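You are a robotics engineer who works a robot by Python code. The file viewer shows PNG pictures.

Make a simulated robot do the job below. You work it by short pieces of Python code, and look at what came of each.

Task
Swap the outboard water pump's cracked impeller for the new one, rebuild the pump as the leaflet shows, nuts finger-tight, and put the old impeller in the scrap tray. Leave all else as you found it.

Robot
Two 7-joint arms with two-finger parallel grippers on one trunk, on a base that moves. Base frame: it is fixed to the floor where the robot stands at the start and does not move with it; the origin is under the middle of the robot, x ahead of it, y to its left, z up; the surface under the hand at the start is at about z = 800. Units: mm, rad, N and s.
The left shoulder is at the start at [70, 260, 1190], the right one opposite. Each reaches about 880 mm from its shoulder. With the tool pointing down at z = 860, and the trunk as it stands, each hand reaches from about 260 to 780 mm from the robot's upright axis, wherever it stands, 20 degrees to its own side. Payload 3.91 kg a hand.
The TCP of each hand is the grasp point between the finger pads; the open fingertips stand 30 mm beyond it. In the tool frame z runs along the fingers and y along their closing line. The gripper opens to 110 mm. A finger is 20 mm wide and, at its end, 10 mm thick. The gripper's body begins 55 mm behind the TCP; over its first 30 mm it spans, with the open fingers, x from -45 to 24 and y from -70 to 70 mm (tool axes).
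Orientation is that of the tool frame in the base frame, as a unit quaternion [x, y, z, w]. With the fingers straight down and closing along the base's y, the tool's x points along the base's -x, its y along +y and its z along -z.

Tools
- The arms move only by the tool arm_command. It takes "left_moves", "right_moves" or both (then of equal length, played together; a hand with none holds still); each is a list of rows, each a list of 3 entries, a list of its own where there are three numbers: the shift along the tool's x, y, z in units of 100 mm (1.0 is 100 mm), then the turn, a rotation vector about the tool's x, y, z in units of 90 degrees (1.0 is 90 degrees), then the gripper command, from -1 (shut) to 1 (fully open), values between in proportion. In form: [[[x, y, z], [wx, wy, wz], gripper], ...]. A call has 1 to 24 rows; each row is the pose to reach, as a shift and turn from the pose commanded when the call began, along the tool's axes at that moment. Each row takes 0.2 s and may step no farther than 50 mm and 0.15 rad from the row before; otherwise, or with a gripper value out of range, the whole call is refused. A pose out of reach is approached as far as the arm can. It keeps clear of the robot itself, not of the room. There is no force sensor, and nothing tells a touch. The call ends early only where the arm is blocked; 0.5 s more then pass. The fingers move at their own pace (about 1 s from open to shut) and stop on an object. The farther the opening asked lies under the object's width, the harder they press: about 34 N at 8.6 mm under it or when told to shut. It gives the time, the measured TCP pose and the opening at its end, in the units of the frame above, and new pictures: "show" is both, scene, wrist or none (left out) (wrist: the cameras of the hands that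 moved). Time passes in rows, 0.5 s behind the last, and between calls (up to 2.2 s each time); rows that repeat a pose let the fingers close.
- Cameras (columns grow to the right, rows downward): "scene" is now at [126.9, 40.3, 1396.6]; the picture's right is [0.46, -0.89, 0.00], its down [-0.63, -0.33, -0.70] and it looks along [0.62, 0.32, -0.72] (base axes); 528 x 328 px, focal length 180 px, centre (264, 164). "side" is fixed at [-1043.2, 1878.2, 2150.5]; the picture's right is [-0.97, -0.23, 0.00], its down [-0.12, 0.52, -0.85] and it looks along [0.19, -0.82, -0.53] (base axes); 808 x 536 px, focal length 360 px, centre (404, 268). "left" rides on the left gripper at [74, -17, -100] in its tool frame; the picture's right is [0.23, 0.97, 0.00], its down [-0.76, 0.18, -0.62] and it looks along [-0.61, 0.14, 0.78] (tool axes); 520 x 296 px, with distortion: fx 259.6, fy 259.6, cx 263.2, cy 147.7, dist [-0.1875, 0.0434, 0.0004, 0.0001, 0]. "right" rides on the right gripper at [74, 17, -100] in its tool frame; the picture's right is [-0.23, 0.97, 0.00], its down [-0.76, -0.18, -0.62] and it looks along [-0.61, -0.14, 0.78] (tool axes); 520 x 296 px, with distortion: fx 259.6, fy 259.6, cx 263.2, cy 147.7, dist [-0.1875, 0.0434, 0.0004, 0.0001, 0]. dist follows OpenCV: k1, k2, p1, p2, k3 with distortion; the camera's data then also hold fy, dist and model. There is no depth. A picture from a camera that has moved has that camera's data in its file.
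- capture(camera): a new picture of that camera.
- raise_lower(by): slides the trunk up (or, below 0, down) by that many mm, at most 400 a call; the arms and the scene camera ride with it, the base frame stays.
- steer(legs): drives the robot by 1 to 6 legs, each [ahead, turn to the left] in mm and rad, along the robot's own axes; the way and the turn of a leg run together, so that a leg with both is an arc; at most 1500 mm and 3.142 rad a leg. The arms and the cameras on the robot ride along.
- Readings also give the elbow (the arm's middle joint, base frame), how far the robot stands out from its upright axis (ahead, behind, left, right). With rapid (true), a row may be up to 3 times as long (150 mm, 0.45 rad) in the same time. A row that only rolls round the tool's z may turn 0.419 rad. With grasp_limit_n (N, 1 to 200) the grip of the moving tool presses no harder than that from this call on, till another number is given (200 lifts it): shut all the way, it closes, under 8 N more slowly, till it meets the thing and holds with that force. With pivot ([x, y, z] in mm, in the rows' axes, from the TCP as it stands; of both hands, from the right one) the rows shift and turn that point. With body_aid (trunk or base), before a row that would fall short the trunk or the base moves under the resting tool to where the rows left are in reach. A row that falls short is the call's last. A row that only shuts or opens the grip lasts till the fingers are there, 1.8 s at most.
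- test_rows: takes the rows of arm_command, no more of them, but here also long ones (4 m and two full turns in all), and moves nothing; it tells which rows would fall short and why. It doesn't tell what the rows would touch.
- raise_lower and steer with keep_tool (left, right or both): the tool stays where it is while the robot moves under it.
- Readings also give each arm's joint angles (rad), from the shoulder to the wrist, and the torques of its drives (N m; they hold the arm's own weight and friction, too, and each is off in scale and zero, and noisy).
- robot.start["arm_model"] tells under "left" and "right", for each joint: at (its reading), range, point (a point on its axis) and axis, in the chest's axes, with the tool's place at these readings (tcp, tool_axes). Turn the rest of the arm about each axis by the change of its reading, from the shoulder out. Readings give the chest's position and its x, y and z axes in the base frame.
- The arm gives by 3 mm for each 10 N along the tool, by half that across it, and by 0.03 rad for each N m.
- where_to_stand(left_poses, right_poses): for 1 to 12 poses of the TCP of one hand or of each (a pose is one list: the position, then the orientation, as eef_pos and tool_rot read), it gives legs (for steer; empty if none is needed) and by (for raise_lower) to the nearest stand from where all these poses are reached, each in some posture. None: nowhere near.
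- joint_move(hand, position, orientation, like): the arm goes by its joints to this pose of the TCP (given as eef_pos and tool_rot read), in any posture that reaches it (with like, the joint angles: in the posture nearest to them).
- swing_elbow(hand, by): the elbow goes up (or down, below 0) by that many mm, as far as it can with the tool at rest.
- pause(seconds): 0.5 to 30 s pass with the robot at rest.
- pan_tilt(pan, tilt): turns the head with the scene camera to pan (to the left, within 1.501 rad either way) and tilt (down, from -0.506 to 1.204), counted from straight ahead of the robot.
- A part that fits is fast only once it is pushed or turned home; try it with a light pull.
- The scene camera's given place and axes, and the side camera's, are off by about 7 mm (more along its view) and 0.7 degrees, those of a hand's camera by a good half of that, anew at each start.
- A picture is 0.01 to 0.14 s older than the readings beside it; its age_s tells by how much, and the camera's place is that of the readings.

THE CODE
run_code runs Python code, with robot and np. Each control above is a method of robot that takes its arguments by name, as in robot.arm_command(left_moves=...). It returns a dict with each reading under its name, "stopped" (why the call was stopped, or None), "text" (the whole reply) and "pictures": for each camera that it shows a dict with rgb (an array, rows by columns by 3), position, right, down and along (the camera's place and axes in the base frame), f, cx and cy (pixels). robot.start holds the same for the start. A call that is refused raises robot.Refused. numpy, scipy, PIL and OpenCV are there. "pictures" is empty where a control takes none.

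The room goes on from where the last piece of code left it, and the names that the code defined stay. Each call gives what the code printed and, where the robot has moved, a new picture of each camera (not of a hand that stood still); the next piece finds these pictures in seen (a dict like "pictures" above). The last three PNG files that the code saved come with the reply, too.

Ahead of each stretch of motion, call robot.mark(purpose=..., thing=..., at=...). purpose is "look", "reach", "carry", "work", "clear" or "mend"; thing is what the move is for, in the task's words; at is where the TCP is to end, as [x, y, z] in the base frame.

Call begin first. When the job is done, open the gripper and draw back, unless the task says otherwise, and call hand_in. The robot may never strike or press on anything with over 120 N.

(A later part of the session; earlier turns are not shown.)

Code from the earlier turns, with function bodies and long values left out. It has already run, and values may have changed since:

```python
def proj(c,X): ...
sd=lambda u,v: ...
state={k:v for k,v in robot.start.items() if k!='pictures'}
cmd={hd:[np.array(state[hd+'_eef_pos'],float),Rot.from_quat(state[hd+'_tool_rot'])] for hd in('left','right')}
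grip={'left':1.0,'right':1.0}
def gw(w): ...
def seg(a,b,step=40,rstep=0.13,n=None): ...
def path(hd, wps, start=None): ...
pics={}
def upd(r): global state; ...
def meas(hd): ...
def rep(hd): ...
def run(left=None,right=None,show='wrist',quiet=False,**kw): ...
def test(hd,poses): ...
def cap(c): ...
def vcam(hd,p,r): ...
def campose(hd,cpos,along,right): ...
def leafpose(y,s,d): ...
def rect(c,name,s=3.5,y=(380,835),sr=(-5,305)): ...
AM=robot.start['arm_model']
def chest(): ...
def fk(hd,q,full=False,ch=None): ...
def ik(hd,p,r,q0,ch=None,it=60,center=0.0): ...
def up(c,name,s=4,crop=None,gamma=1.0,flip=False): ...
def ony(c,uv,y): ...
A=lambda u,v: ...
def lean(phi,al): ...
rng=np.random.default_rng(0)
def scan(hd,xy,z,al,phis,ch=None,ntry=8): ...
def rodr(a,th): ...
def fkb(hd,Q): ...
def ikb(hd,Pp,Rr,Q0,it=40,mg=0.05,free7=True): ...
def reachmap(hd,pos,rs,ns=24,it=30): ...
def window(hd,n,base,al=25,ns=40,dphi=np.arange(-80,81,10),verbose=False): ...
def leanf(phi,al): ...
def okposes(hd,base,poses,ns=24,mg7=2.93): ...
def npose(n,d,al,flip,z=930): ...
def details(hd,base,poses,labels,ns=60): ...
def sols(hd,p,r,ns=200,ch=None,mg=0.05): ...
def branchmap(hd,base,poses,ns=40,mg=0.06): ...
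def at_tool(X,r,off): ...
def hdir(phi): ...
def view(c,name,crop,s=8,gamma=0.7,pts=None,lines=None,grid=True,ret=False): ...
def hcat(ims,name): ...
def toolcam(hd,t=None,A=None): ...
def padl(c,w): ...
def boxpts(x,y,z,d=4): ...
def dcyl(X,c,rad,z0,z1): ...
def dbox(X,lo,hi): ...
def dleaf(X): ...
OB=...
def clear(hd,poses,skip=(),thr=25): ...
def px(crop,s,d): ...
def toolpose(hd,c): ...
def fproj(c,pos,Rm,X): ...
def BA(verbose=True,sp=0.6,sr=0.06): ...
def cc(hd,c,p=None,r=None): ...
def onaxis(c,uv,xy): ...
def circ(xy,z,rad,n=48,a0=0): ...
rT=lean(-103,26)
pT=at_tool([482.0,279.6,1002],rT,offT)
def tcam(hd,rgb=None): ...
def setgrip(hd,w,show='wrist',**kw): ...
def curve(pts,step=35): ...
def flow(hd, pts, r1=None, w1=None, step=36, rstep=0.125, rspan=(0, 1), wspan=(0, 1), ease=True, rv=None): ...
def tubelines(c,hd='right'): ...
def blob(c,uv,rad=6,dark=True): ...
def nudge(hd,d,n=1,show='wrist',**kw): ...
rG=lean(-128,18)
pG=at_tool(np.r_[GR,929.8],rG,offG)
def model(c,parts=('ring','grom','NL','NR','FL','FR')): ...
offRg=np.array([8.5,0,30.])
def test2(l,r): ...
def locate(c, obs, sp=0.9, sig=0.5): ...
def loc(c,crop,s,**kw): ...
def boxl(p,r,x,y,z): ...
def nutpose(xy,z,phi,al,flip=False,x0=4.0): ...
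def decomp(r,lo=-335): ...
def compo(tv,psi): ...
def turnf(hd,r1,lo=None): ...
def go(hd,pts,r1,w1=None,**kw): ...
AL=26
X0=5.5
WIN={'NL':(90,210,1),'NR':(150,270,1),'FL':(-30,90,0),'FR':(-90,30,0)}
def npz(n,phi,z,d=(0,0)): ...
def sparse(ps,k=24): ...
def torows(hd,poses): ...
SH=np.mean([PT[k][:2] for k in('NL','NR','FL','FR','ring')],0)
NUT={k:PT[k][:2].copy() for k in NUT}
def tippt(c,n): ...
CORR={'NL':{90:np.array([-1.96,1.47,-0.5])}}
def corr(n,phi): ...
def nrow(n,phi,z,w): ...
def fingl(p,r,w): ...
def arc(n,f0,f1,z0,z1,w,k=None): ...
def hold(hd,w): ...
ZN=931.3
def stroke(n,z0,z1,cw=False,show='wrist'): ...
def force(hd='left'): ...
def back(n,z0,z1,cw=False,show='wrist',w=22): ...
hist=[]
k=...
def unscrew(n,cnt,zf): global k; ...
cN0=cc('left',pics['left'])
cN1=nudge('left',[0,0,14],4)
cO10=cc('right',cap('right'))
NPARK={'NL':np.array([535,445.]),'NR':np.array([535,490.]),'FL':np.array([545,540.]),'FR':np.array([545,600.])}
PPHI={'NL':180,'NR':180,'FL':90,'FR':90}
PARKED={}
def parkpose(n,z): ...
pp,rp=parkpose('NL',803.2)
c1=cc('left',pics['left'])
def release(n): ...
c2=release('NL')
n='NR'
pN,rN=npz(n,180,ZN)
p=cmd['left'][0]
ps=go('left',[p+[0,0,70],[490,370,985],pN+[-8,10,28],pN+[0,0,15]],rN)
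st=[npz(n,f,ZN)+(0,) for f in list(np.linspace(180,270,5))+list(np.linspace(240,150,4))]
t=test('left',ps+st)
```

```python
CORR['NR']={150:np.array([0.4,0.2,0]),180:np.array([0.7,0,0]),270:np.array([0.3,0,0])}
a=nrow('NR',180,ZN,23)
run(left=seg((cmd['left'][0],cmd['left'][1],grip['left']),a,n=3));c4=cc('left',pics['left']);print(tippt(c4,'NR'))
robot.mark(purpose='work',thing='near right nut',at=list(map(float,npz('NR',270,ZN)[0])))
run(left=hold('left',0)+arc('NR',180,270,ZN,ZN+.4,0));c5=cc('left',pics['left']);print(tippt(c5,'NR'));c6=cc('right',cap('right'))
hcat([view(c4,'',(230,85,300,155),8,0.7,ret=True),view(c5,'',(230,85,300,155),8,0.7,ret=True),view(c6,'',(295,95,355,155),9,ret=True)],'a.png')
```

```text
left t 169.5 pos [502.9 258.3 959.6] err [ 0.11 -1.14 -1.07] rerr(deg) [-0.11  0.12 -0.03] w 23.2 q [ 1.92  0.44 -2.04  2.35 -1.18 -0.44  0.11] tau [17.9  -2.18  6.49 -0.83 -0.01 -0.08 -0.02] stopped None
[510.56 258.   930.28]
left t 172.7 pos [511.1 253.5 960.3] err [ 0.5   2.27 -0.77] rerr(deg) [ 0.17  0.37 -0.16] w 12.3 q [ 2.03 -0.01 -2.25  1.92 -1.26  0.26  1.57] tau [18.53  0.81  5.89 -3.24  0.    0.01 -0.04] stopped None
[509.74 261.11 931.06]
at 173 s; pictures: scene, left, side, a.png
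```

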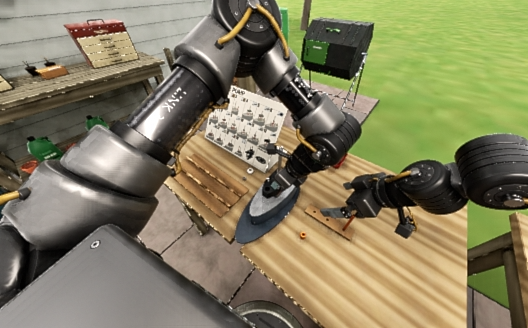

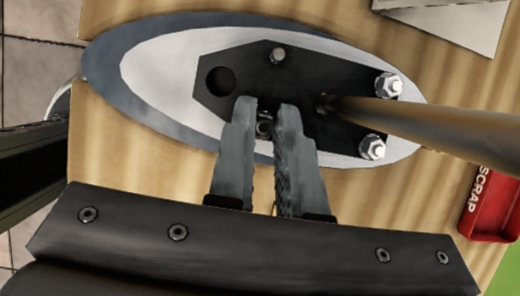

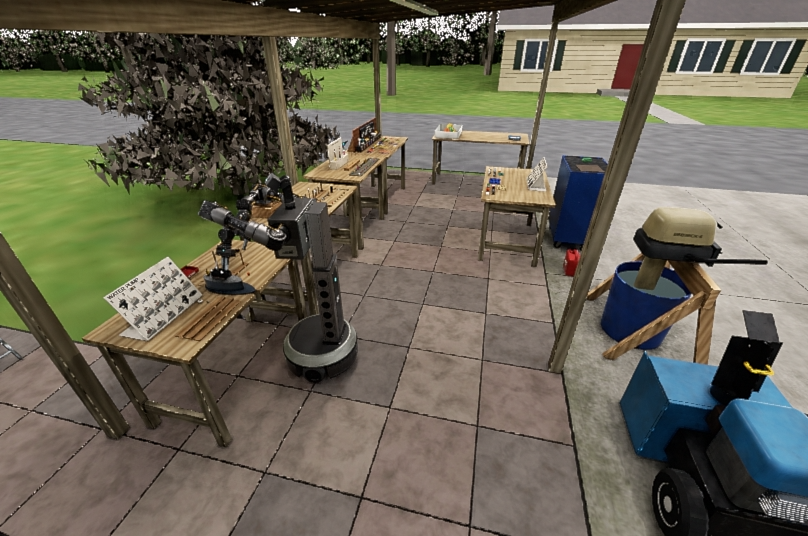

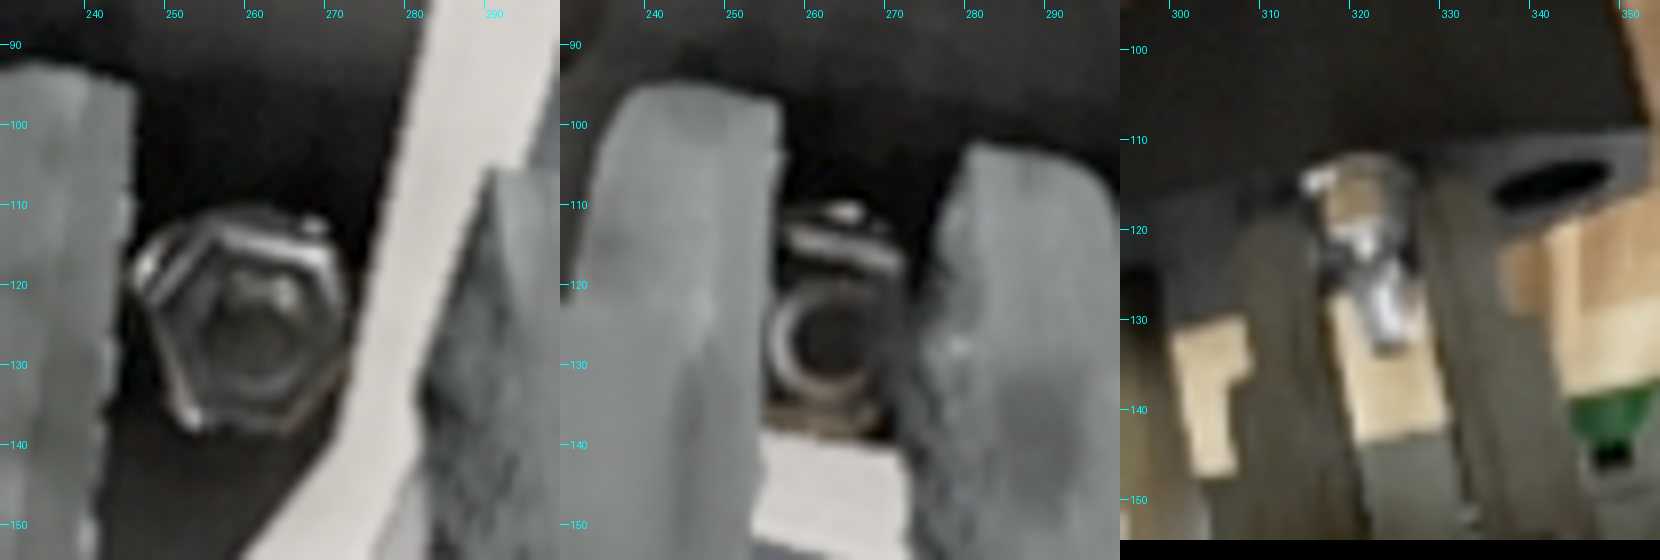

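```python
CORR['NR']={150:np.array([0.,0.3,0]),270:np.array([0.2,0,0])}
NAME={'NL':'near left nut','NR':'near right nut','FL':'far left nut','FR':'far right nut'}
def unscrew(n,cnt,zf=lambda k:931.2+0.35*k,kp=12):
    global k
    lastpull=0
    for _ in range(cnt):
        z=zf(k)
        back(n,z+lastpull,z)
        if state['stopped']: return 'stopped'
        hist.append((cc('left',pics['left']),cc('right',cap('right'))))
        a,b,_=WIN[n];pull=3.6 if k>=kp else 0.4;lastpull=pull/2
        run(left=hold('left',0)+arc(n,a,b,z,z+pull,0),quiet=True);c=cc('left',pics['left']);k+=1
        dz=tippt(c,n)[2]-(z+pull)
        print(k,'z',round(z,1),'dz',round(dz,1),'xy',tippt(c,n)[:2]-NUT[n],'w',state['left_grip_width'],np.array(state['left_joint torques']))
        if state['stopped']: return 'stopped'
        if pull>1 and dz>-1.5: return 'free?'
        if not 11<state['left_grip_width']<15: return 'width'
def strip(m):
    hcat([view(o,'',(240,100,290,150),5,0.6,ret=True) for o in[h_[0] for h_ in hist[-m:]]],'b.png')
k=1
print(unscrew('NR',6));strip(6)
hcat([view(o,'',(305,100,340,140),8,ret=True) for o in[h_[1] for h_ in hist[-6:]]],'a.png')
```

```text
2 z 931.6 dz 0.9 xy [-0.13  0.06] w 12.0 [17.35  0.83  5.26 -3.08  0.    0.   -0.02]
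3 z 931.9 dz -0.6 xy [-0.72  1.28] w 12.3 [19.18  0.48  6.75 -3.32  0.01 -0.02 -0.02]
4 z 932.2 dz -0.6 xy [-0.63 -0.55] w 12.0 [19.08  0.74  5.95 -3.62 -0.54 -0.28  0.02]
5 z 932.6 dz 0.1 xy [-0.54 -0.63] w 12.3 [18.68  1.84  5.08 -2.75 -0.85 -0.17  0.  ]
6 z 933.0 dz -0.7 xy [-0.66  0.6 ] w 12.1 [17.99  0.63  5.66 -2.55 -0.02  0.54 -0.06]
7 z 933.3 dz 0.3 xy [-0.17  0.01] w 12.3 [17.72  1.72  5.64 -2.7   0.15  0.14 -0.14]
None
at 219 s; pictures: scene, side, b.png, a.png
```

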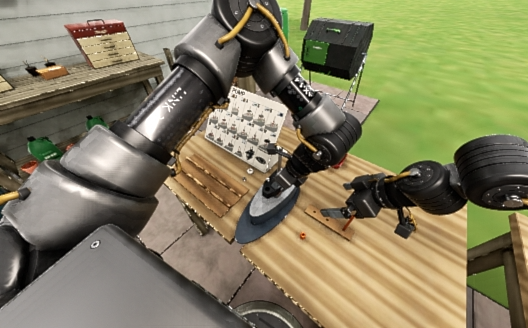

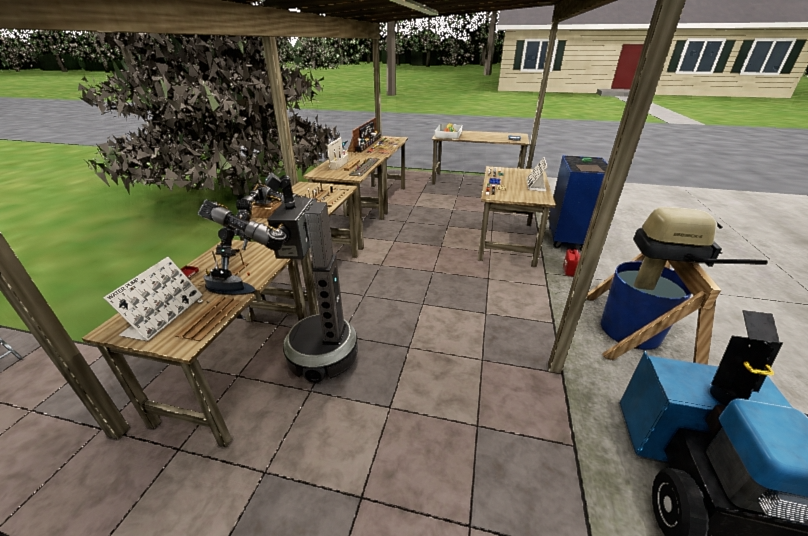

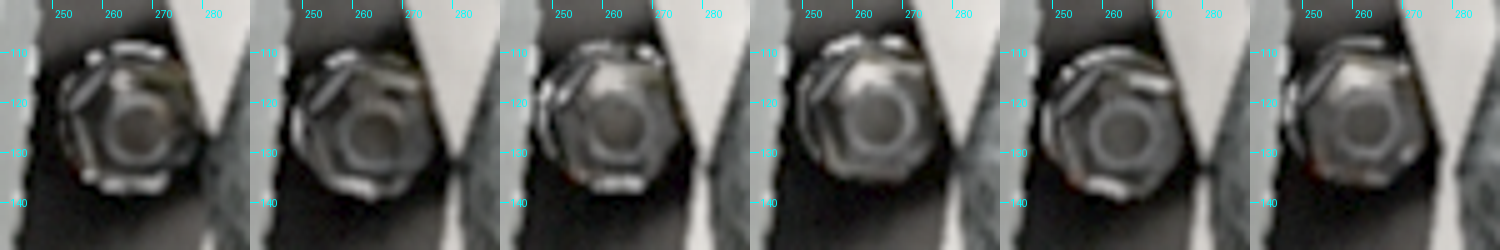

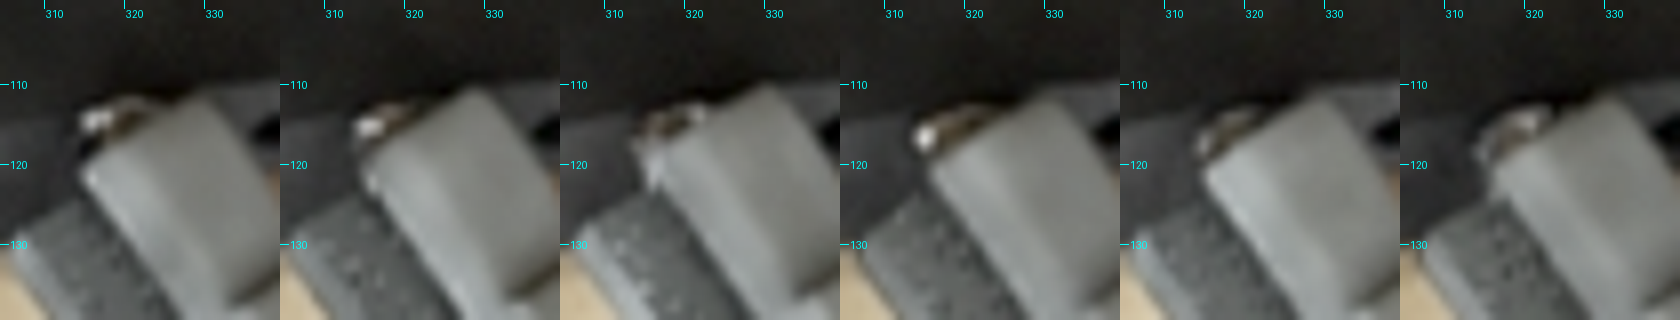

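```python
print(unscrew('NR',8));strip(7)
```

```text
8 z 933.7 dz 0.1 xy [-0.58 -0.1 ] w 12.2 [19.69  1.57  5.45 -2.73 -0.43 -0.18  0.  ]
9 z 934.0 dz -0.2 xy [-0.53 -0.15] w 12.0 [19.43  1.2   4.72 -3.3  -0.96 -0.21 -0.13]
10 z 934.4 dz -0.3 xy [-1.   -0.62] w 12.4 [17.23  1.74  4.57 -2.03 -0.33  0.3  -0.02]
11 z 934.7 dz 0.4 xy [-0.43 -0.87] w 12.4 [16.02  1.66  4.81 -1.66  0.09  0.29 -0.01]
12 z 935.1 dz -0.1 xy [-0.28 -0.68] w 11.8 [17.25  1.52  4.46 -2.65 -0.61  0.1   0.01]
13 z 935.4 dz 0.6 xy [-1.33 -0.61] w 11.9 [18.72  2.49  4.34 -1.91 -1.18  0.49 -0.05]
free?
at 265 s; pictures: scene, left, side, b.png
```

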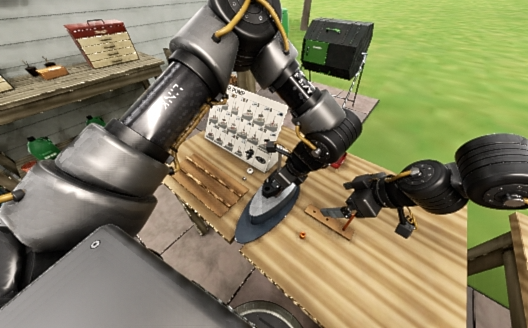

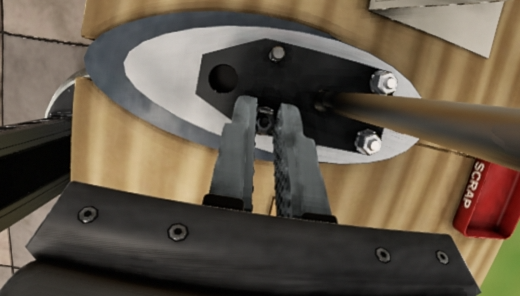

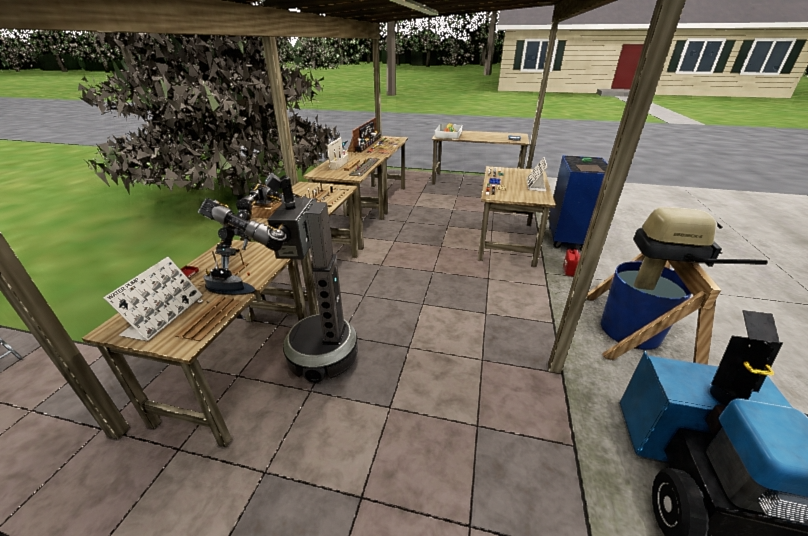

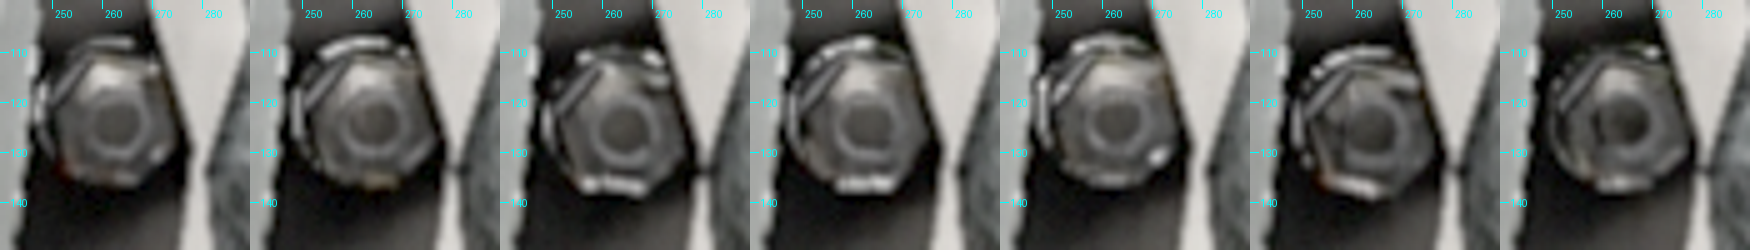

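```python
robot.mark(purpose='carry',thing='near right nut',at=list(map(float,parkpose('NR',803.2)[0])))
cN1=nudge('left',[0,0,14],4);cO10=cc('right',cap('right'));print(tippt(cN1,'NR'))
del OB['NR'];OB['sNR']=lambda X:dcyl(X,NUT['NR'],4,926,938.5)
pp,rp=parkpose('NR',803.2);p=cmd['left'][0]
ps=go('left',[p+[-35,5,10],[470,380,990],pp+[0,0,70],pp+[0,0,3]],rp,rspan=(0.0,0.35));ps+=[(pp,rp,-1)]
print(len(ps),clear('left',ps,thr=20),test('left',ps))
hcat([view(cN1,'',(230,85,300,155),9,0.6,ret=True),view(cO10,'',(300,105,350,165),11,ret=True)],'a.png')
```

```text
left t 266.0 pos [509.4 250.6 980.2] err [-1.1  -0.63 -2.17] rerr(deg) [-0.01  0.19 -0.12] w 11.9 q [ 2.09 -0.01 -2.25  1.94 -1.24  0.3   1.57] tau [18.76  2.16  4.88 -2.58 -0.91  0.43 -0.13] stopped None
[509.13 257.83 951.46]
20 {('fing', 'sNR'): (15.2, 0), ('fing', 'table'): (2.2, 19), ('fing', 'board'): (19.5, 19)} every row is in reach
at 266 s; pictures: scene, left, side, a.png
```

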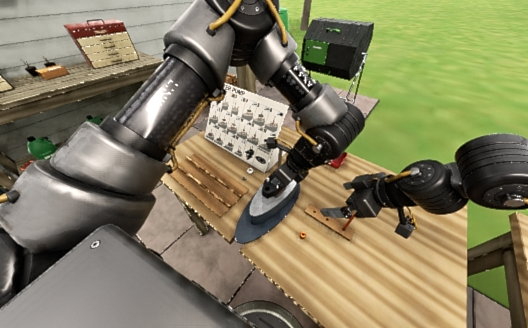

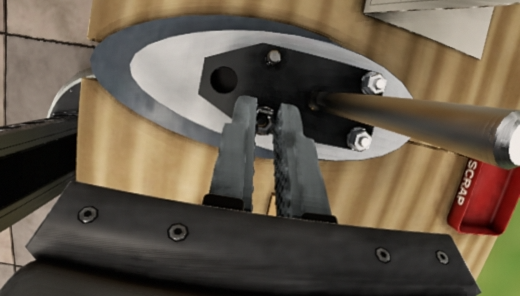

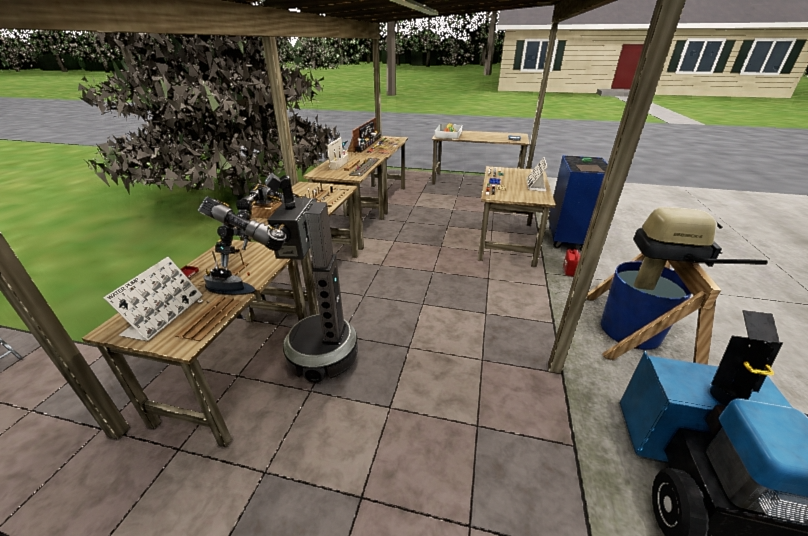

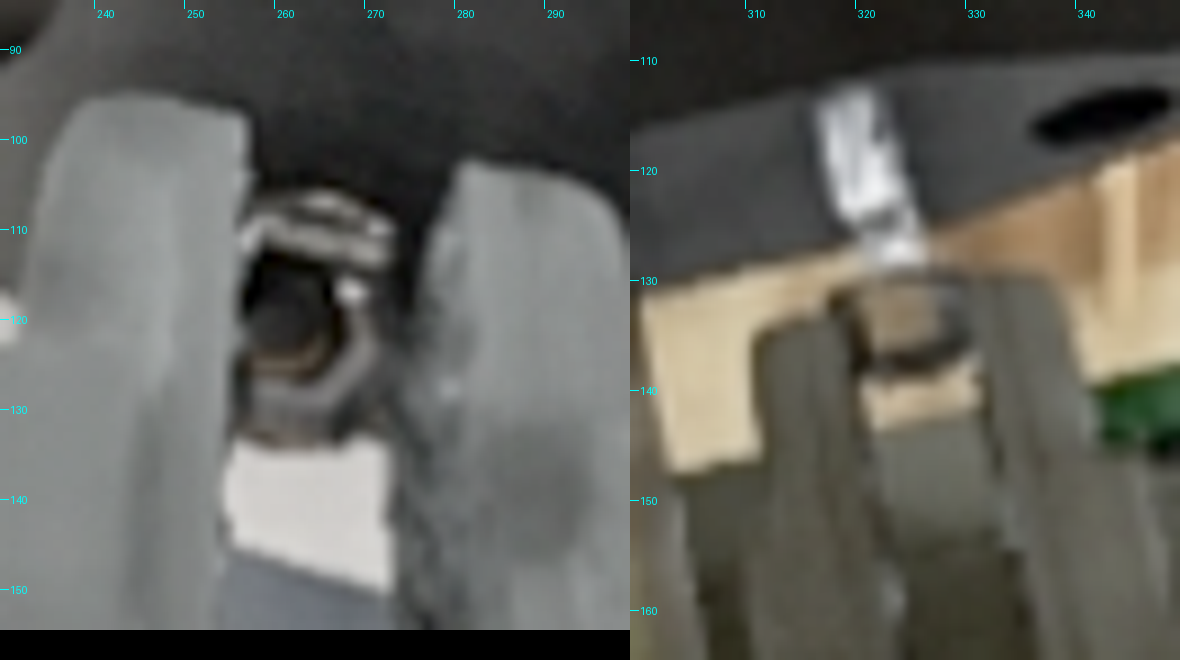

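```python
run(left=ps);c1=cc('left',pics['left']);print(tippt(c1,'NR'))
if tippt(c1,'NR')[2]>805: nudge('left',[0,0,-1.5])
c2=release('NR')
view(c2,'a.png',(200,60,350,170),6,0.7)
n='FL';pN,rN=npz(n,0,ZN);p=cmd['left'][0]
ps=go('left',[p+[0,0,70],[570,400,990],pN+[8,30,34],pN+[0,0,15]],rN,rspan=(0.25,0.92))
st=[npz(n,f,ZN)+(0,) for f in list(np.linspace(0,90,4))+list(np.linspace(60,-30,4))]
t=test('left',sparse(ps,14)+st);print(len(ps),clear('left',ps,thr=30),clear('left',[(a,b,gw(22)) for a,b,_ in st],thr=30),t)
```

```text
left t 270.4 pos [526.8 488.4 833.5] err [ 0.01 -1.6   0.93] rerr(deg) [ 0.2  -0.02  0.16] w 11.9 q [ 1.63  1.04 -2.15  1.89 -0.66 -0.39 -1.04] tau [13.88 -1.29  6.91  0.12  0.81  0.15 -0.04] stopped None
[534.8  488.52 803.51]
left t 271.1 pos [527.  490.1 832. ] err [ 0.21  0.1  -0.57] rerr(deg) [0.   0.12 0.  ] w 23.1 q [ 1.63  1.04 -2.16  1.89 -0.66 -0.39 -1.04] tau [14.97 -1.9   7.65 -0.31  1.09  0.06 -0.03] stopped None
11 {('fing', 'table'): (19.0, 0), ('fing', 'board'): (26.8, 0), ('fing', 'ringP'): (29.0, 0), ('fing', 'pNL'): (17.2, 0), ('fing', 'pNR'): (9.7, 0), ('body', 'shaft'): (10.8, 7), ('fing', 'FL'): (10.1, 10), ('fing', 'shaft'): (16.2, 10), ('fing', 'hous'): (18.3, 10), ('fing', 'FR'): (13.8, 10)} {('fing', 'shaft'): (9.4, 7), ('fing', 'hous'): (3.3, 0), ('fing', 'FL'): (3.3, 7), ('fing', 'FR'): (6.8, 1), ('body', 'shaft'): (5.2, 3), ('fing', 'shift'): (27.1, 2)} every row is in reach
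at 271 s; pictures: scene, left, side, a.png
```

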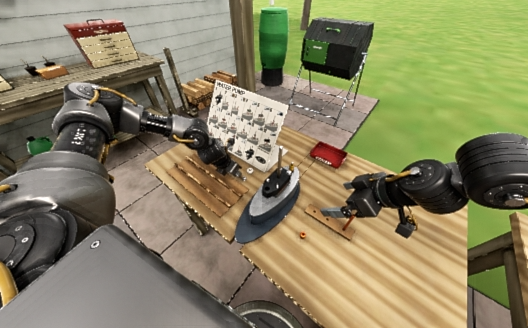

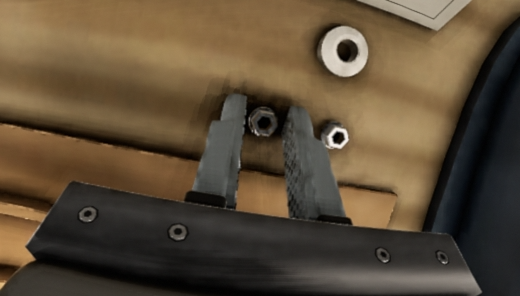

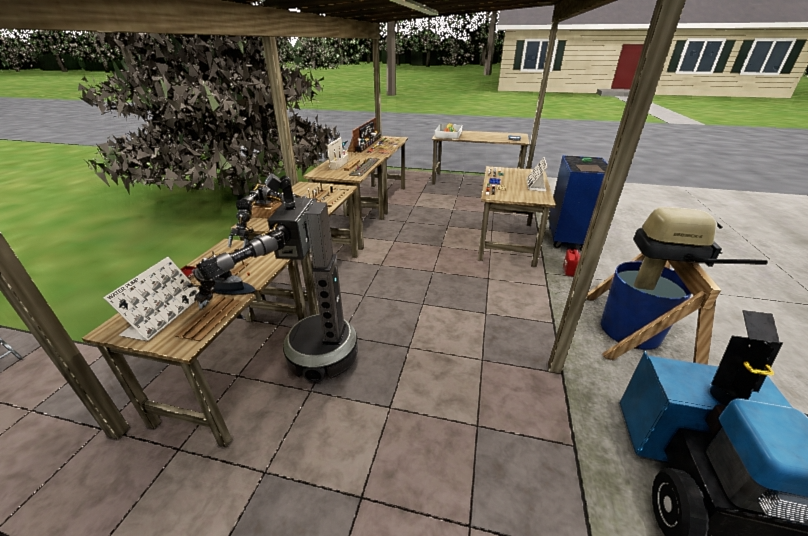

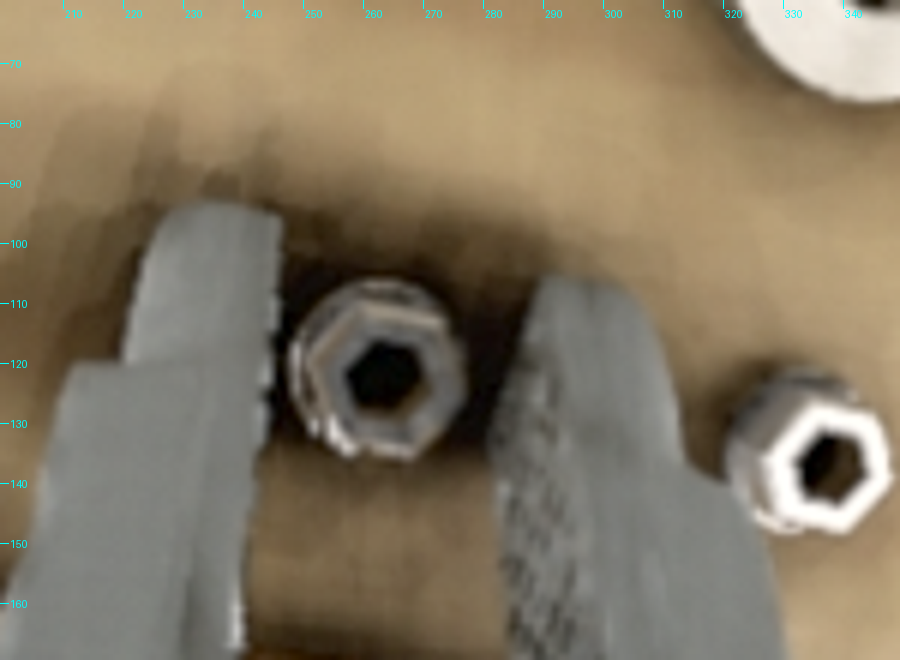

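```python
ALN={'NL':26,'NR':26,'FL':28,'FR':28}
def npz(n,phi,z,d=(0,0)): return nutpose(NUT[n]+np.array(d),z,phi,ALN[n],WIN[n][2],X0)
def parkpose(n,z): return nutpose(NPARK[n],z,PPHI[n],ALN[n],WIN[n][2],X0)
pN,rN=npz(n,0,ZN);p=cmd['left'][0]
ps=go('left',[p+[0,0,70],[585,410,990],pN+[12,30,34],pN+[0,0,15]],rN,rspan=(0.25,0.85))
st=[npz(n,f,ZN)+(0,) for f in list(np.linspace(0,90,4))+list(np.linspace(60,-30,4))]
t=test('left',sparse(ps,14)+st);cl=clear('left',ps,thr=30);print(len(ps),cl,clear('left',[(a,b,gw(22)) for a,b,_ in st],thr=30),t)
if 'short' not in t and min(v[0] for v in cl.values())>8:
    robot.mark(purpose='reach',thing='far left nut',at=list(map(float,pN)))
    run(left=ps);c3=cc('left',pics['left']);print(tippt(c3,n),state['left_elbow'])
    view(c3,'a.png',(170,40,350,170),8,lines=model(c3,('FL','FR'))+[proj(c3,circ(NUT[m_],938.5,3)) for m_ in('NL','NR')])
```

```text
12 {('fing', 'table'): (19.0, 0), ('fing', 'board'): (26.8, 0), ('fing', 'ringP'): (29.0, 0), ('fing', 'pNL'): (17.2, 0), ('fing', 'pNR'): (9.7, 0), ('body', 'shaft'): (23.9, 8), ('fing', 'FL'): (10.0, 11), ('cam', 'leaf'): (19.1, 9), ('fing', 'shaft'): (16.5, 11), ('fing', 'hous'): (18.2, 11), ('fing', 'FR'): (13.7, 11)} {('fing', 'shaft'): (9.5, 7), ('fing', 'hous'): (3.2, 7), ('fing', 'FL'): (3.2, 0), ('fing', 'FR'): (7.2, 5), ('body', 'shaft'): (8.7, 3), ('cam', 'leaf'): (27.5, 5), ('fing', 'shift'): (27.1, 2)} left hand would fall short: row 10 (row 10: joint 3, 5 at its end (1 is at the shoulder); short by 8.0 mm and 0.035 rad; another posture of the arm reaches the last pose; with body_aid the robot looks for a place from which the rows are in reach)
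at 271 s; pictures: scene, side
```

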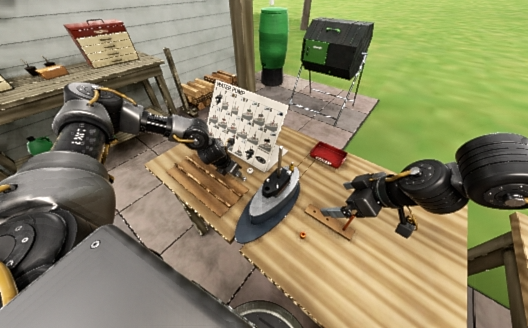

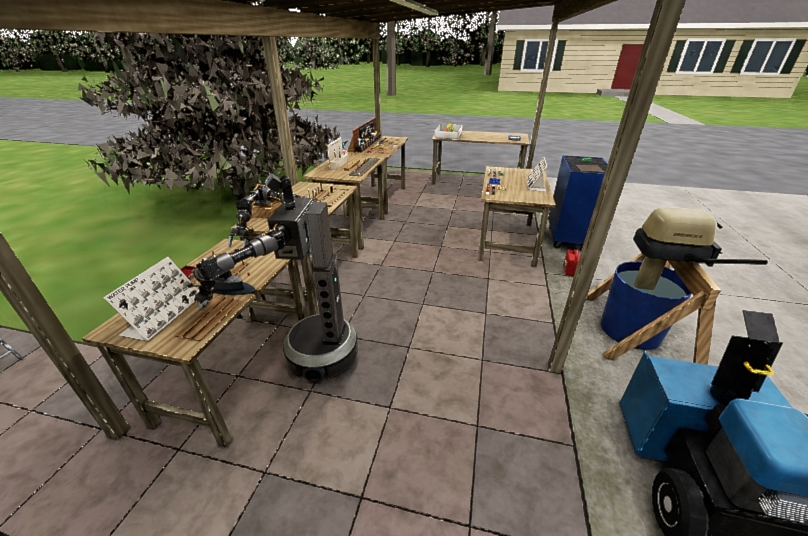

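```python
def margins(hd,poses,cz,ns=60,branch='a'):
    c,C=chest();c=c.copy();c[2]=cz;lim=np.array(AM[hd]['range']);n_=len(poses)
    Pp=np.array([C.T@(np.array(p[0])-c) for p in poses]);Rr=np.array([C.T@p[1].as_matrix() for p in poses])
    N=ns*n_;Q0=rng.uniform(lim[:,0],lim[:,1],(N,7));Q0[:,3]=1.6;Q0[:,:3]=rng.uniform([1.2,-0.3,-2.55],[2.5,1.2,-1.0],(N,3));Q0[:,4]=rng.uniform(-1.45,-0.3,N);Q0[:,5]=0.3
    Q,ok,pts=ikb(hd,np.tile(Pp,(ns,1)),np.tile(Rr,(ns,1,1)),Q0,it=30,mg=0.0)
    Q[:,6]=(Q[:,6]+np.pi)%(2*np.pi)-np.pi
    m=np.minimum(Q-lim[:,0],lim[:,1]-Q).min(1);m[~(ok&(Q[:,1]<1.57)&(Q[:,2]<0)&(Q[:,4]<0.3))]=-1
    m=m.reshape(ns,n_);b=m.argmax(0);return m.max(0),Q.reshape(ns,n_,7)[b,np.arange(n_)]
for cz in(1130,1190,1250,1310,1370):
    print(cz,[(n_,margins('left',[npz(n_,f,935) for f in np.linspace(WIN[n_][0],WIN[n_][1],5)],cz)[0].round(2).tolist()) for n_ in('FL','FR','NL','NR')])
    print('    top',margins('left',[(at_tool(np.r_[SH,z],lean(f,42),offRg),lean(f,42)) for z in(900,1075) for f in(165,180)],cz)[0],'right',margins('right',[(at_tool(np.r_[SH,z],lean(f,42),offRg),lean(f,42)) for z in(900,1075) for f in(-120,-90)]+[(pT,rT),(pG,rG),(at_tool([750,-155,803],lean(-120,42),offRg),lean(-120,42))],cz)[0])
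print(margins('left',[npz('FL',f,935) for f in np.linspace(-30,90,5)],1190)[1])
```

```text
1130 [('FL', [0.0, -1.0, 0.17, 0.38, 0.51]), ('FR', [0.21, 0.12, 0.0, 0.0, 0.23]), ('NL', [0.53, 0.36, 0.2, 0.13, 0.17]), ('NR', [0.18, 0.13, 0.19, 0.33, 0.29])]
    top [ 0.13  0.02  0.18 -0.1 ] right [0.3  0.42 0.31 0.41 0.19 0.03 0.86]
1190 [('FL', [0.05, 0.05, 0.21, 0.43, 0.55]), ('FR', [0.19, 0.14, 0.06, 0.08, 0.25]), ('NL', [0.55, 0.37, 0.22, 0.15, 0.19]), ('NR', [0.19, 0.15, 0.21, 0.3, 0.27])]
    top [ 0.19 -0.07  0.12 -0.02] right [0.32 0.42 0.3  0.42 0.18 0.03 0.91]
1250 [('FL', [0.07, 0.08, 0.26, 0.44, 0.59]), ('FR', [0.19, 0.14, 0.07, 0.12, 0.3]), ('NL', [0.58, 0.42, 0.27, 0.2, 0.25]), ('NR', [0.25, 0.2, 0.27, 0.26, 0.25])]
    top [0.29 0.08 0.11 0.02] right [0.34 0.41 0.3  0.42 0.18 0.03 0.98]
1310 [('FL', [0.08, 0.08, 0.26, 0.44, 0.6]), ('FR', [0.2, 0.13, 0.08, 0.11, 0.31]), ('NL', [0.6, 0.5, 0.37, 0.3, 0.27]), ('NR', [0.34, 0.3, 0.26, 0.23, 0.23])]
    top [0.41 0.39 0.13 0.02] right [0.36 0.4  0.3  0.42 0.18 0.03 1.02]
1370 [('FL', [0.05, -1.0, 0.25, 0.47, 0.63]), ('FR', [0.2, 0.13, 0.02, -1.0, 0.29]), ('NL', [0.64, 0.62, 0.48, 0.43, 0.3]), ('NR', [0.47, 0.43, 0.27, 0.22, 0.22])]
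    top [ 0.55  0.52  0.19 -0.09] right [0.36 0.37 0.32 0.42 0.19 0.05 0.96]
[[ 1.9  -0.1  -2.52  1.11 -1.4   0.9  -1.4 ]
 [ 1.86 -0.02 -2.52  1.   -1.42  1.08 -1.05]
 [ 1.88  0.2  -2.34  1.15 -1.24  1.02 -0.39]
 [ 1.88  0.46 -2.17  1.4  -1.    0.82  0.32]
 [ 1.84  0.66 -2.01  1.65 -0.89  0.51  0.93]]
at 271 s; pictures: none, as the robot has not moved
```

```python
def shifted(poses,dx):
    h_=chest()[1][:,0];return [(np.array(p[0])-h_*dx,p[1]) for p in poses]
for dx in(0,40,80):
  for cz in(1270,1330):
    mm=lambda hd,ps_:margins(hd,shifted(ps_,dx),cz,ns=80)[0].round(2).tolist()
    print(dx,cz,[(n_,mm('left',[npz(n_,f,935) for f in np.linspace(WIN[n_][0],WIN[n_][1],5)])) for n_ in('FL','FR','NL','NR')])
    print('    top',mm('left',[(at_tool(np.r_[SH,z],lean(f,42),offRg),lean(f,42)) for z in(900,1075) for f in(163,175)]),'tray',mm('left',[(at_tool([860,240,806],lean(160,42),offRg),lean(160,42))]),'right',mm('right',[(at_tool(np.r_[SH,z],lean(f,42),offRg),lean(f,42)) for z in(900,1075) for f in(-120,-90)]+[(pT,rT),(pG,rG),(at_tool([750,-155,803],lean(-120,42),offRg),lean(-120,42))]))
```

```text
0 1270 [('FL', [0.08, 0.07, 0.26, 0.46, 0.6]), ('FR', [0.2, 0.14, 0.09, 0.12, 0.3]), ('NL', [0.59, 0.45, 0.3, 0.23, 0.27]), ('NR', [0.28, 0.23, 0.28, 0.26, 0.24])]
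    top [0.33, 0.31, 0.12, -0.01] tray [-1.0] right [0.35, 0.41, 0.3, 0.42, 0.18, 0.03, 0.97]
0 1330 [('FL', [0.08, 0.07, 0.23, 0.47, 0.62]), ('FR', [0.2, 0.14, 0.07, 0.09, 0.31]), ('NL', [0.63, 0.54, 0.4, 0.34, 0.28]), ('NR', [0.38, 0.34, 0.27, 0.23, 0.22])]
    top [0.46, 0.43, 0.16, 0.04] tray [-1.0] right [0.36, 0.39, 0.31, 0.42, 0.19, 0.04, 1.04]
40 1270 [('FL', [0.17, 0.22, 0.34, 0.48, 0.61]), ('FR', [0.22, 0.19, 0.18, 0.23, 0.37]), ('NL', [0.48, 0.3, 0.16, 0.1, 0.14]), ('NR', [0.14, 0.1, 0.16, 0.25, 0.26])]
    top [0.21, 0.18, -1.0, -1.0] tray [0.57] right [0.34, 0.43, 0.27, 0.42, 0.16, 0.01, 1.0]
40 1330 [('FL', [0.18, 0.22, 0.35, 0.51, 0.64]), ('FR', [0.2, 0.19, 0.18, 0.24, 0.38]), ('NL', [0.57, 0.41, 0.27, 0.21, 0.22]), ('NR', [0.25, 0.21, 0.22, 0.21, 0.23])]
    top [0.34, 0.32, 0.03, -1.0] tray [0.3] right [0.37, 0.42, 0.28, 0.42, 0.17, 0.02, 1.05]
80 1270 [('FL', [0.23, 0.28, 0.39, 0.51, 0.59]), ('FR', [0.24, 0.23, 0.25, 0.31, 0.41]), ('NL', [0.33, 0.16, 0.04, -1.0, 0.01]), ('NR', [0.02, -1.0, 0.04, 0.18, 0.26])]
    top [0.1, 0.0, -1.0, -1.0] tray [0.7] right [0.31, 0.43, 0.22, 0.41, 0.12, -1.0, 0.87]
80 1330 [('FL', [0.22, 0.29, 0.39, 0.52, 0.64]), ('FR', [0.21, 0.22, 0.24, 0.3, 0.42]), ('NL', [0.43, 0.27, 0.15, 0.09, 0.13]), ('NR', [0.13, 0.09, 0.15, 0.19, 0.23])]
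    top [0.24, 0.22, -1.0, -1.0] tray [0.61] right [0.38, 0.44, 0.22, 0.41, 0.13, -1.0, 1.03]
at 271 s; pictures: none, as the robot has not moved
```

```python
robot.mark(purpose='reach',thing='far left nut',at=list(map(float,pN)))
r=upd(robot.raise_lower(by=80,keep_tool='right'));print(r['text'])
cmd['left']=[cmd['left'][0]+[0,0,80],cmd['left'][1]];rep('left');rep('right')
p=cmd['left'][0]
ps=go('left',[[570,390,985],pN+[8,28,30],pN+[0,0,15]],rN,rspan=(0.0,0.95))
t=test('left',sparse(ps,14)+st);cl=clear('left',ps,thr=30);print(len(ps),cl,t)
```

```text
t: 272.9
left_eef_pos: [528.0, 488.7, 911.6]
left_tool_rot: [0.974, 0.001, 0.225, 0.0]
left_grip_width: 23.1
left_joint angles: [1.611, 1.045, -2.131, 1.894, -0.67, -0.393, -1.044]
left_joint torques: [15.75, -0.93, 7.76, 0.24, 0.91, 0.15, -0.05]
left_elbow: [254.9, 622.2, 1269.4]
right_eef_pos: [536.2, 69.9, 1006.4]
right_tool_rot: [-0.63, 0.712, 0.206, 0.231]
right_grip_width: 109.9
right_joint angles: [1.513, 0.464, -1.703, 2.068, -0.834, -0.29, 1.768]
right_joint torques: [20.63, 0.15, 8.58, 1.11, 1.09, -0.29, 0.19]
right_elbow: [559.8, -316.3, 1254.4]
trunk travel left (down, up): [-790.0, 150.0]
robot x, y, heading: [77.7, 4.0, 0.176]
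stands out: [572.0, 284.0, 655.0, 466.0]
chest position: [74.8, 6.0, 1276.7]
chest axes: [[0.9846, 0.175, -0.0003], [-0.175, 0.9846, -0.0002], [0.0003, 0.0002, 1.0]]
head pan, tilt: [0.48, 0.798]
left t 272.9 pos [528.  488.7 911.6] err [ 1.21 -1.3  -0.97] rerr(deg) [-0.03 -0.02  0.11] w 23.1 q [ 1.61  1.04 -2.13  1.89 -0.67 -0.39 -1.04] tau [15.75 -0.93  7.76  0.24  0.91  0.15 -0.05] stopped None
right t 272.9 pos [ 536.2   69.9 1006.4] err [ 1.2 -0.1  1.4] rerr(deg) [0.08 0.12 0.05] w 109.9 q [ 1.51  0.46 -1.7   2.07 -0.83 -0.29  1.77] tau [20.63  0.15  8.58  1.11  1.09 -0.29  0.19] stopped None
8 {('body', 'shaft'): (14.3, 5), ('fing', 'FL'): (10.0, 7), ('fing', 'shaft'): (16.5, 7), ('fing', 'hous'): (18.2, 7), ('fing', 'FR'): (13.7, 7)} every row is in reach
at 273 s; pictures: scene, left, side
```

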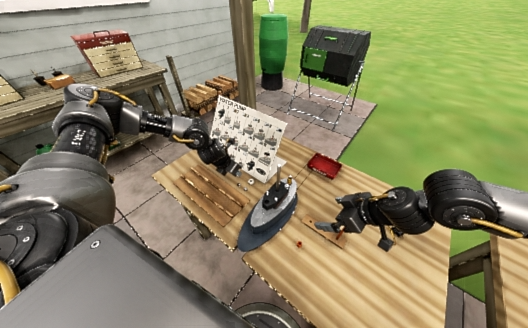

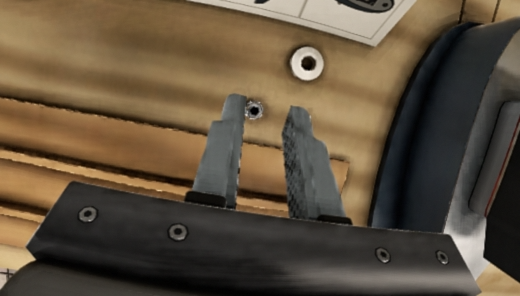

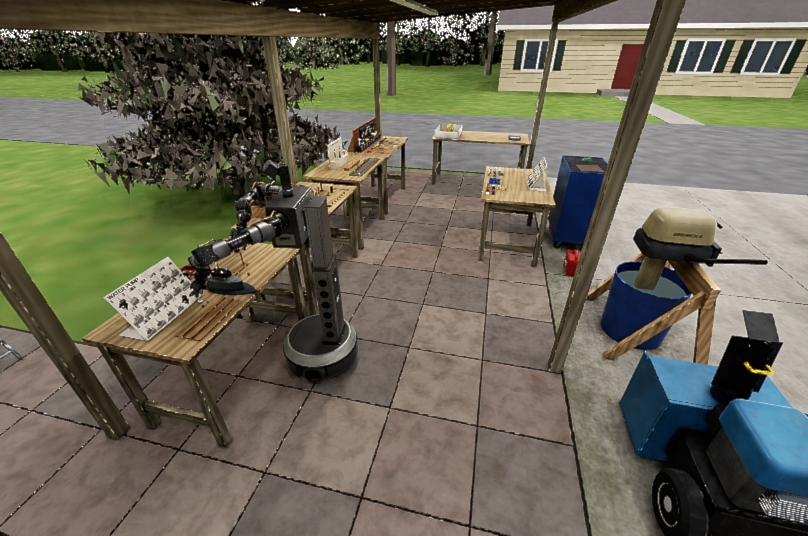

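```python
ps=go('left',[[580,400,980],pN+[9,30,28],pN+[0,0,15]],rN,rspan=(0.0,0.9),step=26,rstep=0.11)
t=test('left',sparse(ps,14)+st);cl=clear('left',ps,thr=35);print(len(ps),cl,t)
if 'short' not in t and min(v[0] for v in cl.values())>8:
    run(left=ps);c3=cc('left',pics['left']);print(tippt(c3,n),state['left_elbow'])
    view(c3,'a.png',(170,40,350,170),8,lines=model(c3,('FL','FR'))+[proj(c3,circ(NUT[m_],938.5,3)) for m_ in('NL','NR')])
```

```text
10 {('body', 'shaft'): (14.5, 6), ('fing', 'hous'): (18.2, 9), ('fing', 'FL'): (10.0, 9), ('cam', 'leaf'): (26.3, 7), ('fing', 'shaft'): (16.5, 9), ('fing', 'FR'): (13.7, 9)} every row is in reach
left t 275.4 pos [590.8 297.3 977.2] err [-0.53 -1.07  1.83] rerr(deg) [-0.08  0.02  0.14] w 23.1 q [ 1.72 -0.02 -2.51  0.95 -1.29  0.98 -0.95] tau [24.7  -0.02  3.16 -4.45 -0.54  0.62 -0.12] stopped None
[580.63 297.14 948.16] [473.8, 315.7, 1312.9]
at 275 s; pictures: scene, left, side, a.png
```

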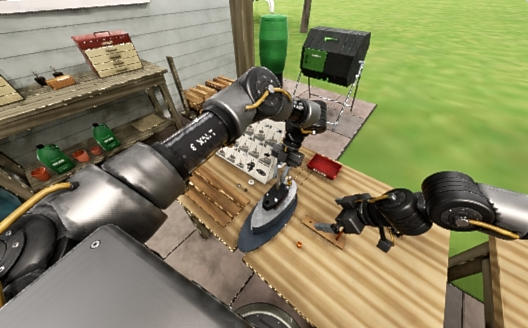

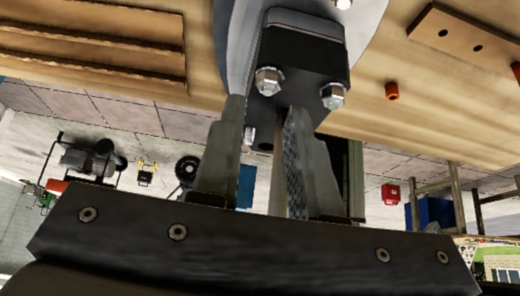

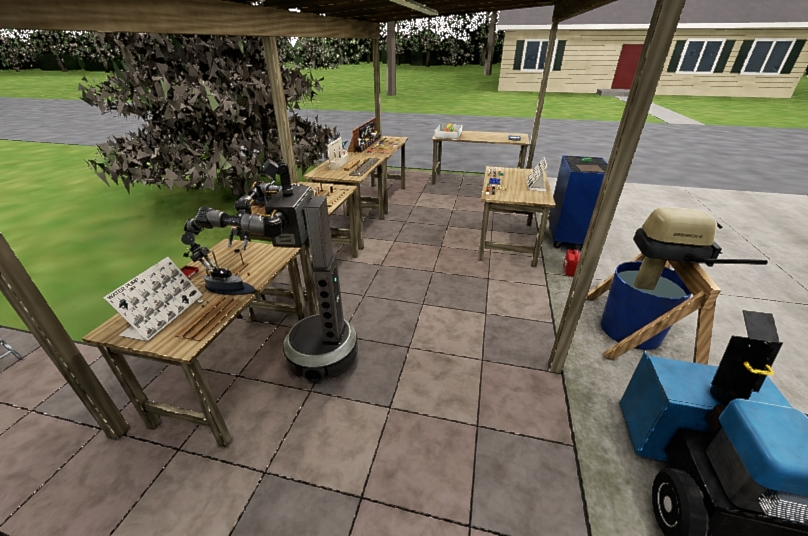

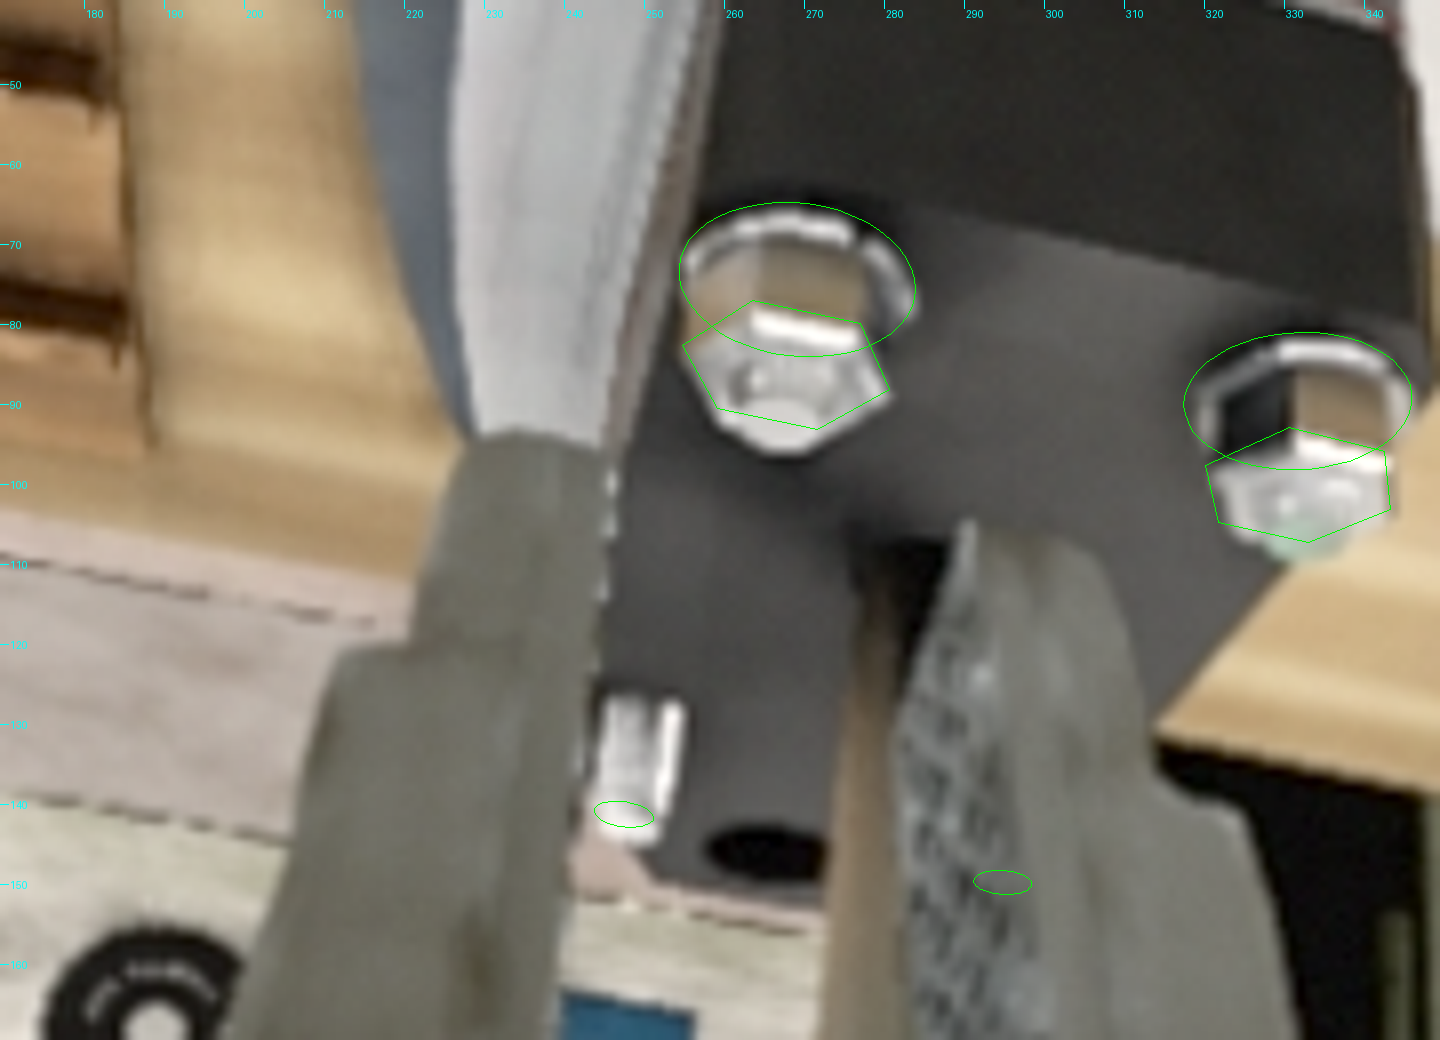

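```python
CORR['FL']={-30:np.array([0.7,0.5,-0.3]),0:np.array([0.7,0.5,-0.3]),90:np.array([0.,0.3,0])}
a=nrow('FL',0,ZN,23)
run(left=seg((cmd['left'][0],cmd['left'][1],grip['left']),a,n=3));c4=cc('left',pics['left']);print(tippt(c4,'FL'))
robot.mark(purpose='work',thing='far left nut',at=list(map(float,npz('FL',90,ZN)[0])))
run(left=hold('left',0)+arc('FL',0,90,ZN,ZN+.4,0));c5=cc('left',pics['left']);print(tippt(c5,'FL'));c6=cc('right',cap('right'))
def nomnut(n,dz=0):
    r=npz(n,0,0)[1];o=np.array([-X0 if WIN[n][2] else X0,0,30])
    return [proj(tcam('left'),r.inv().apply(circ([0,0],z_+dz,rad,m_,a0))+o) for z_,rad,m_,a0 in((935.4-ZN,7.2,6,30),(927.7-ZN,8.2,32,0))]
hcat([view(c4,'',(230,75,300,145),8,0.7,lines=nomnut('FL'),ret=True),view(c5,'',(230,75,300,145),8,0.7,lines=nomnut('FL'),ret=True),view(c6,'',(245,110,305,170),9,ret=True)],'a.png')
```

```text
left t 276.5 pos [592.1 299.3 961. ] err [0.07 0.43 0.93] rerr(deg) [-0.08  0.02  0.14] w 23.1 q [ 1.68 -0.03 -2.53  0.91 -1.27  0.99 -0.96] tau [23.98  0.01  3.38 -4.14 -0.39  0.45 -0.03] stopped None
[582.26 299.16 931.64]
left t 279.8 pos [582.8 309.  959.9] err [ 0.7   1.1  -0.87] rerr(deg) [0.1  0.14 0.22] w 12.0 q [ 1.47  0.67 -1.68  1.52 -1.09  0.31  0.72] tau [19.09 -2.91  8.92  1.4   1.7   1.23 -0.01] stopped None
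[582.07 299.05 931.59]
at 280 s; pictures: scene, left, side, a.png
```

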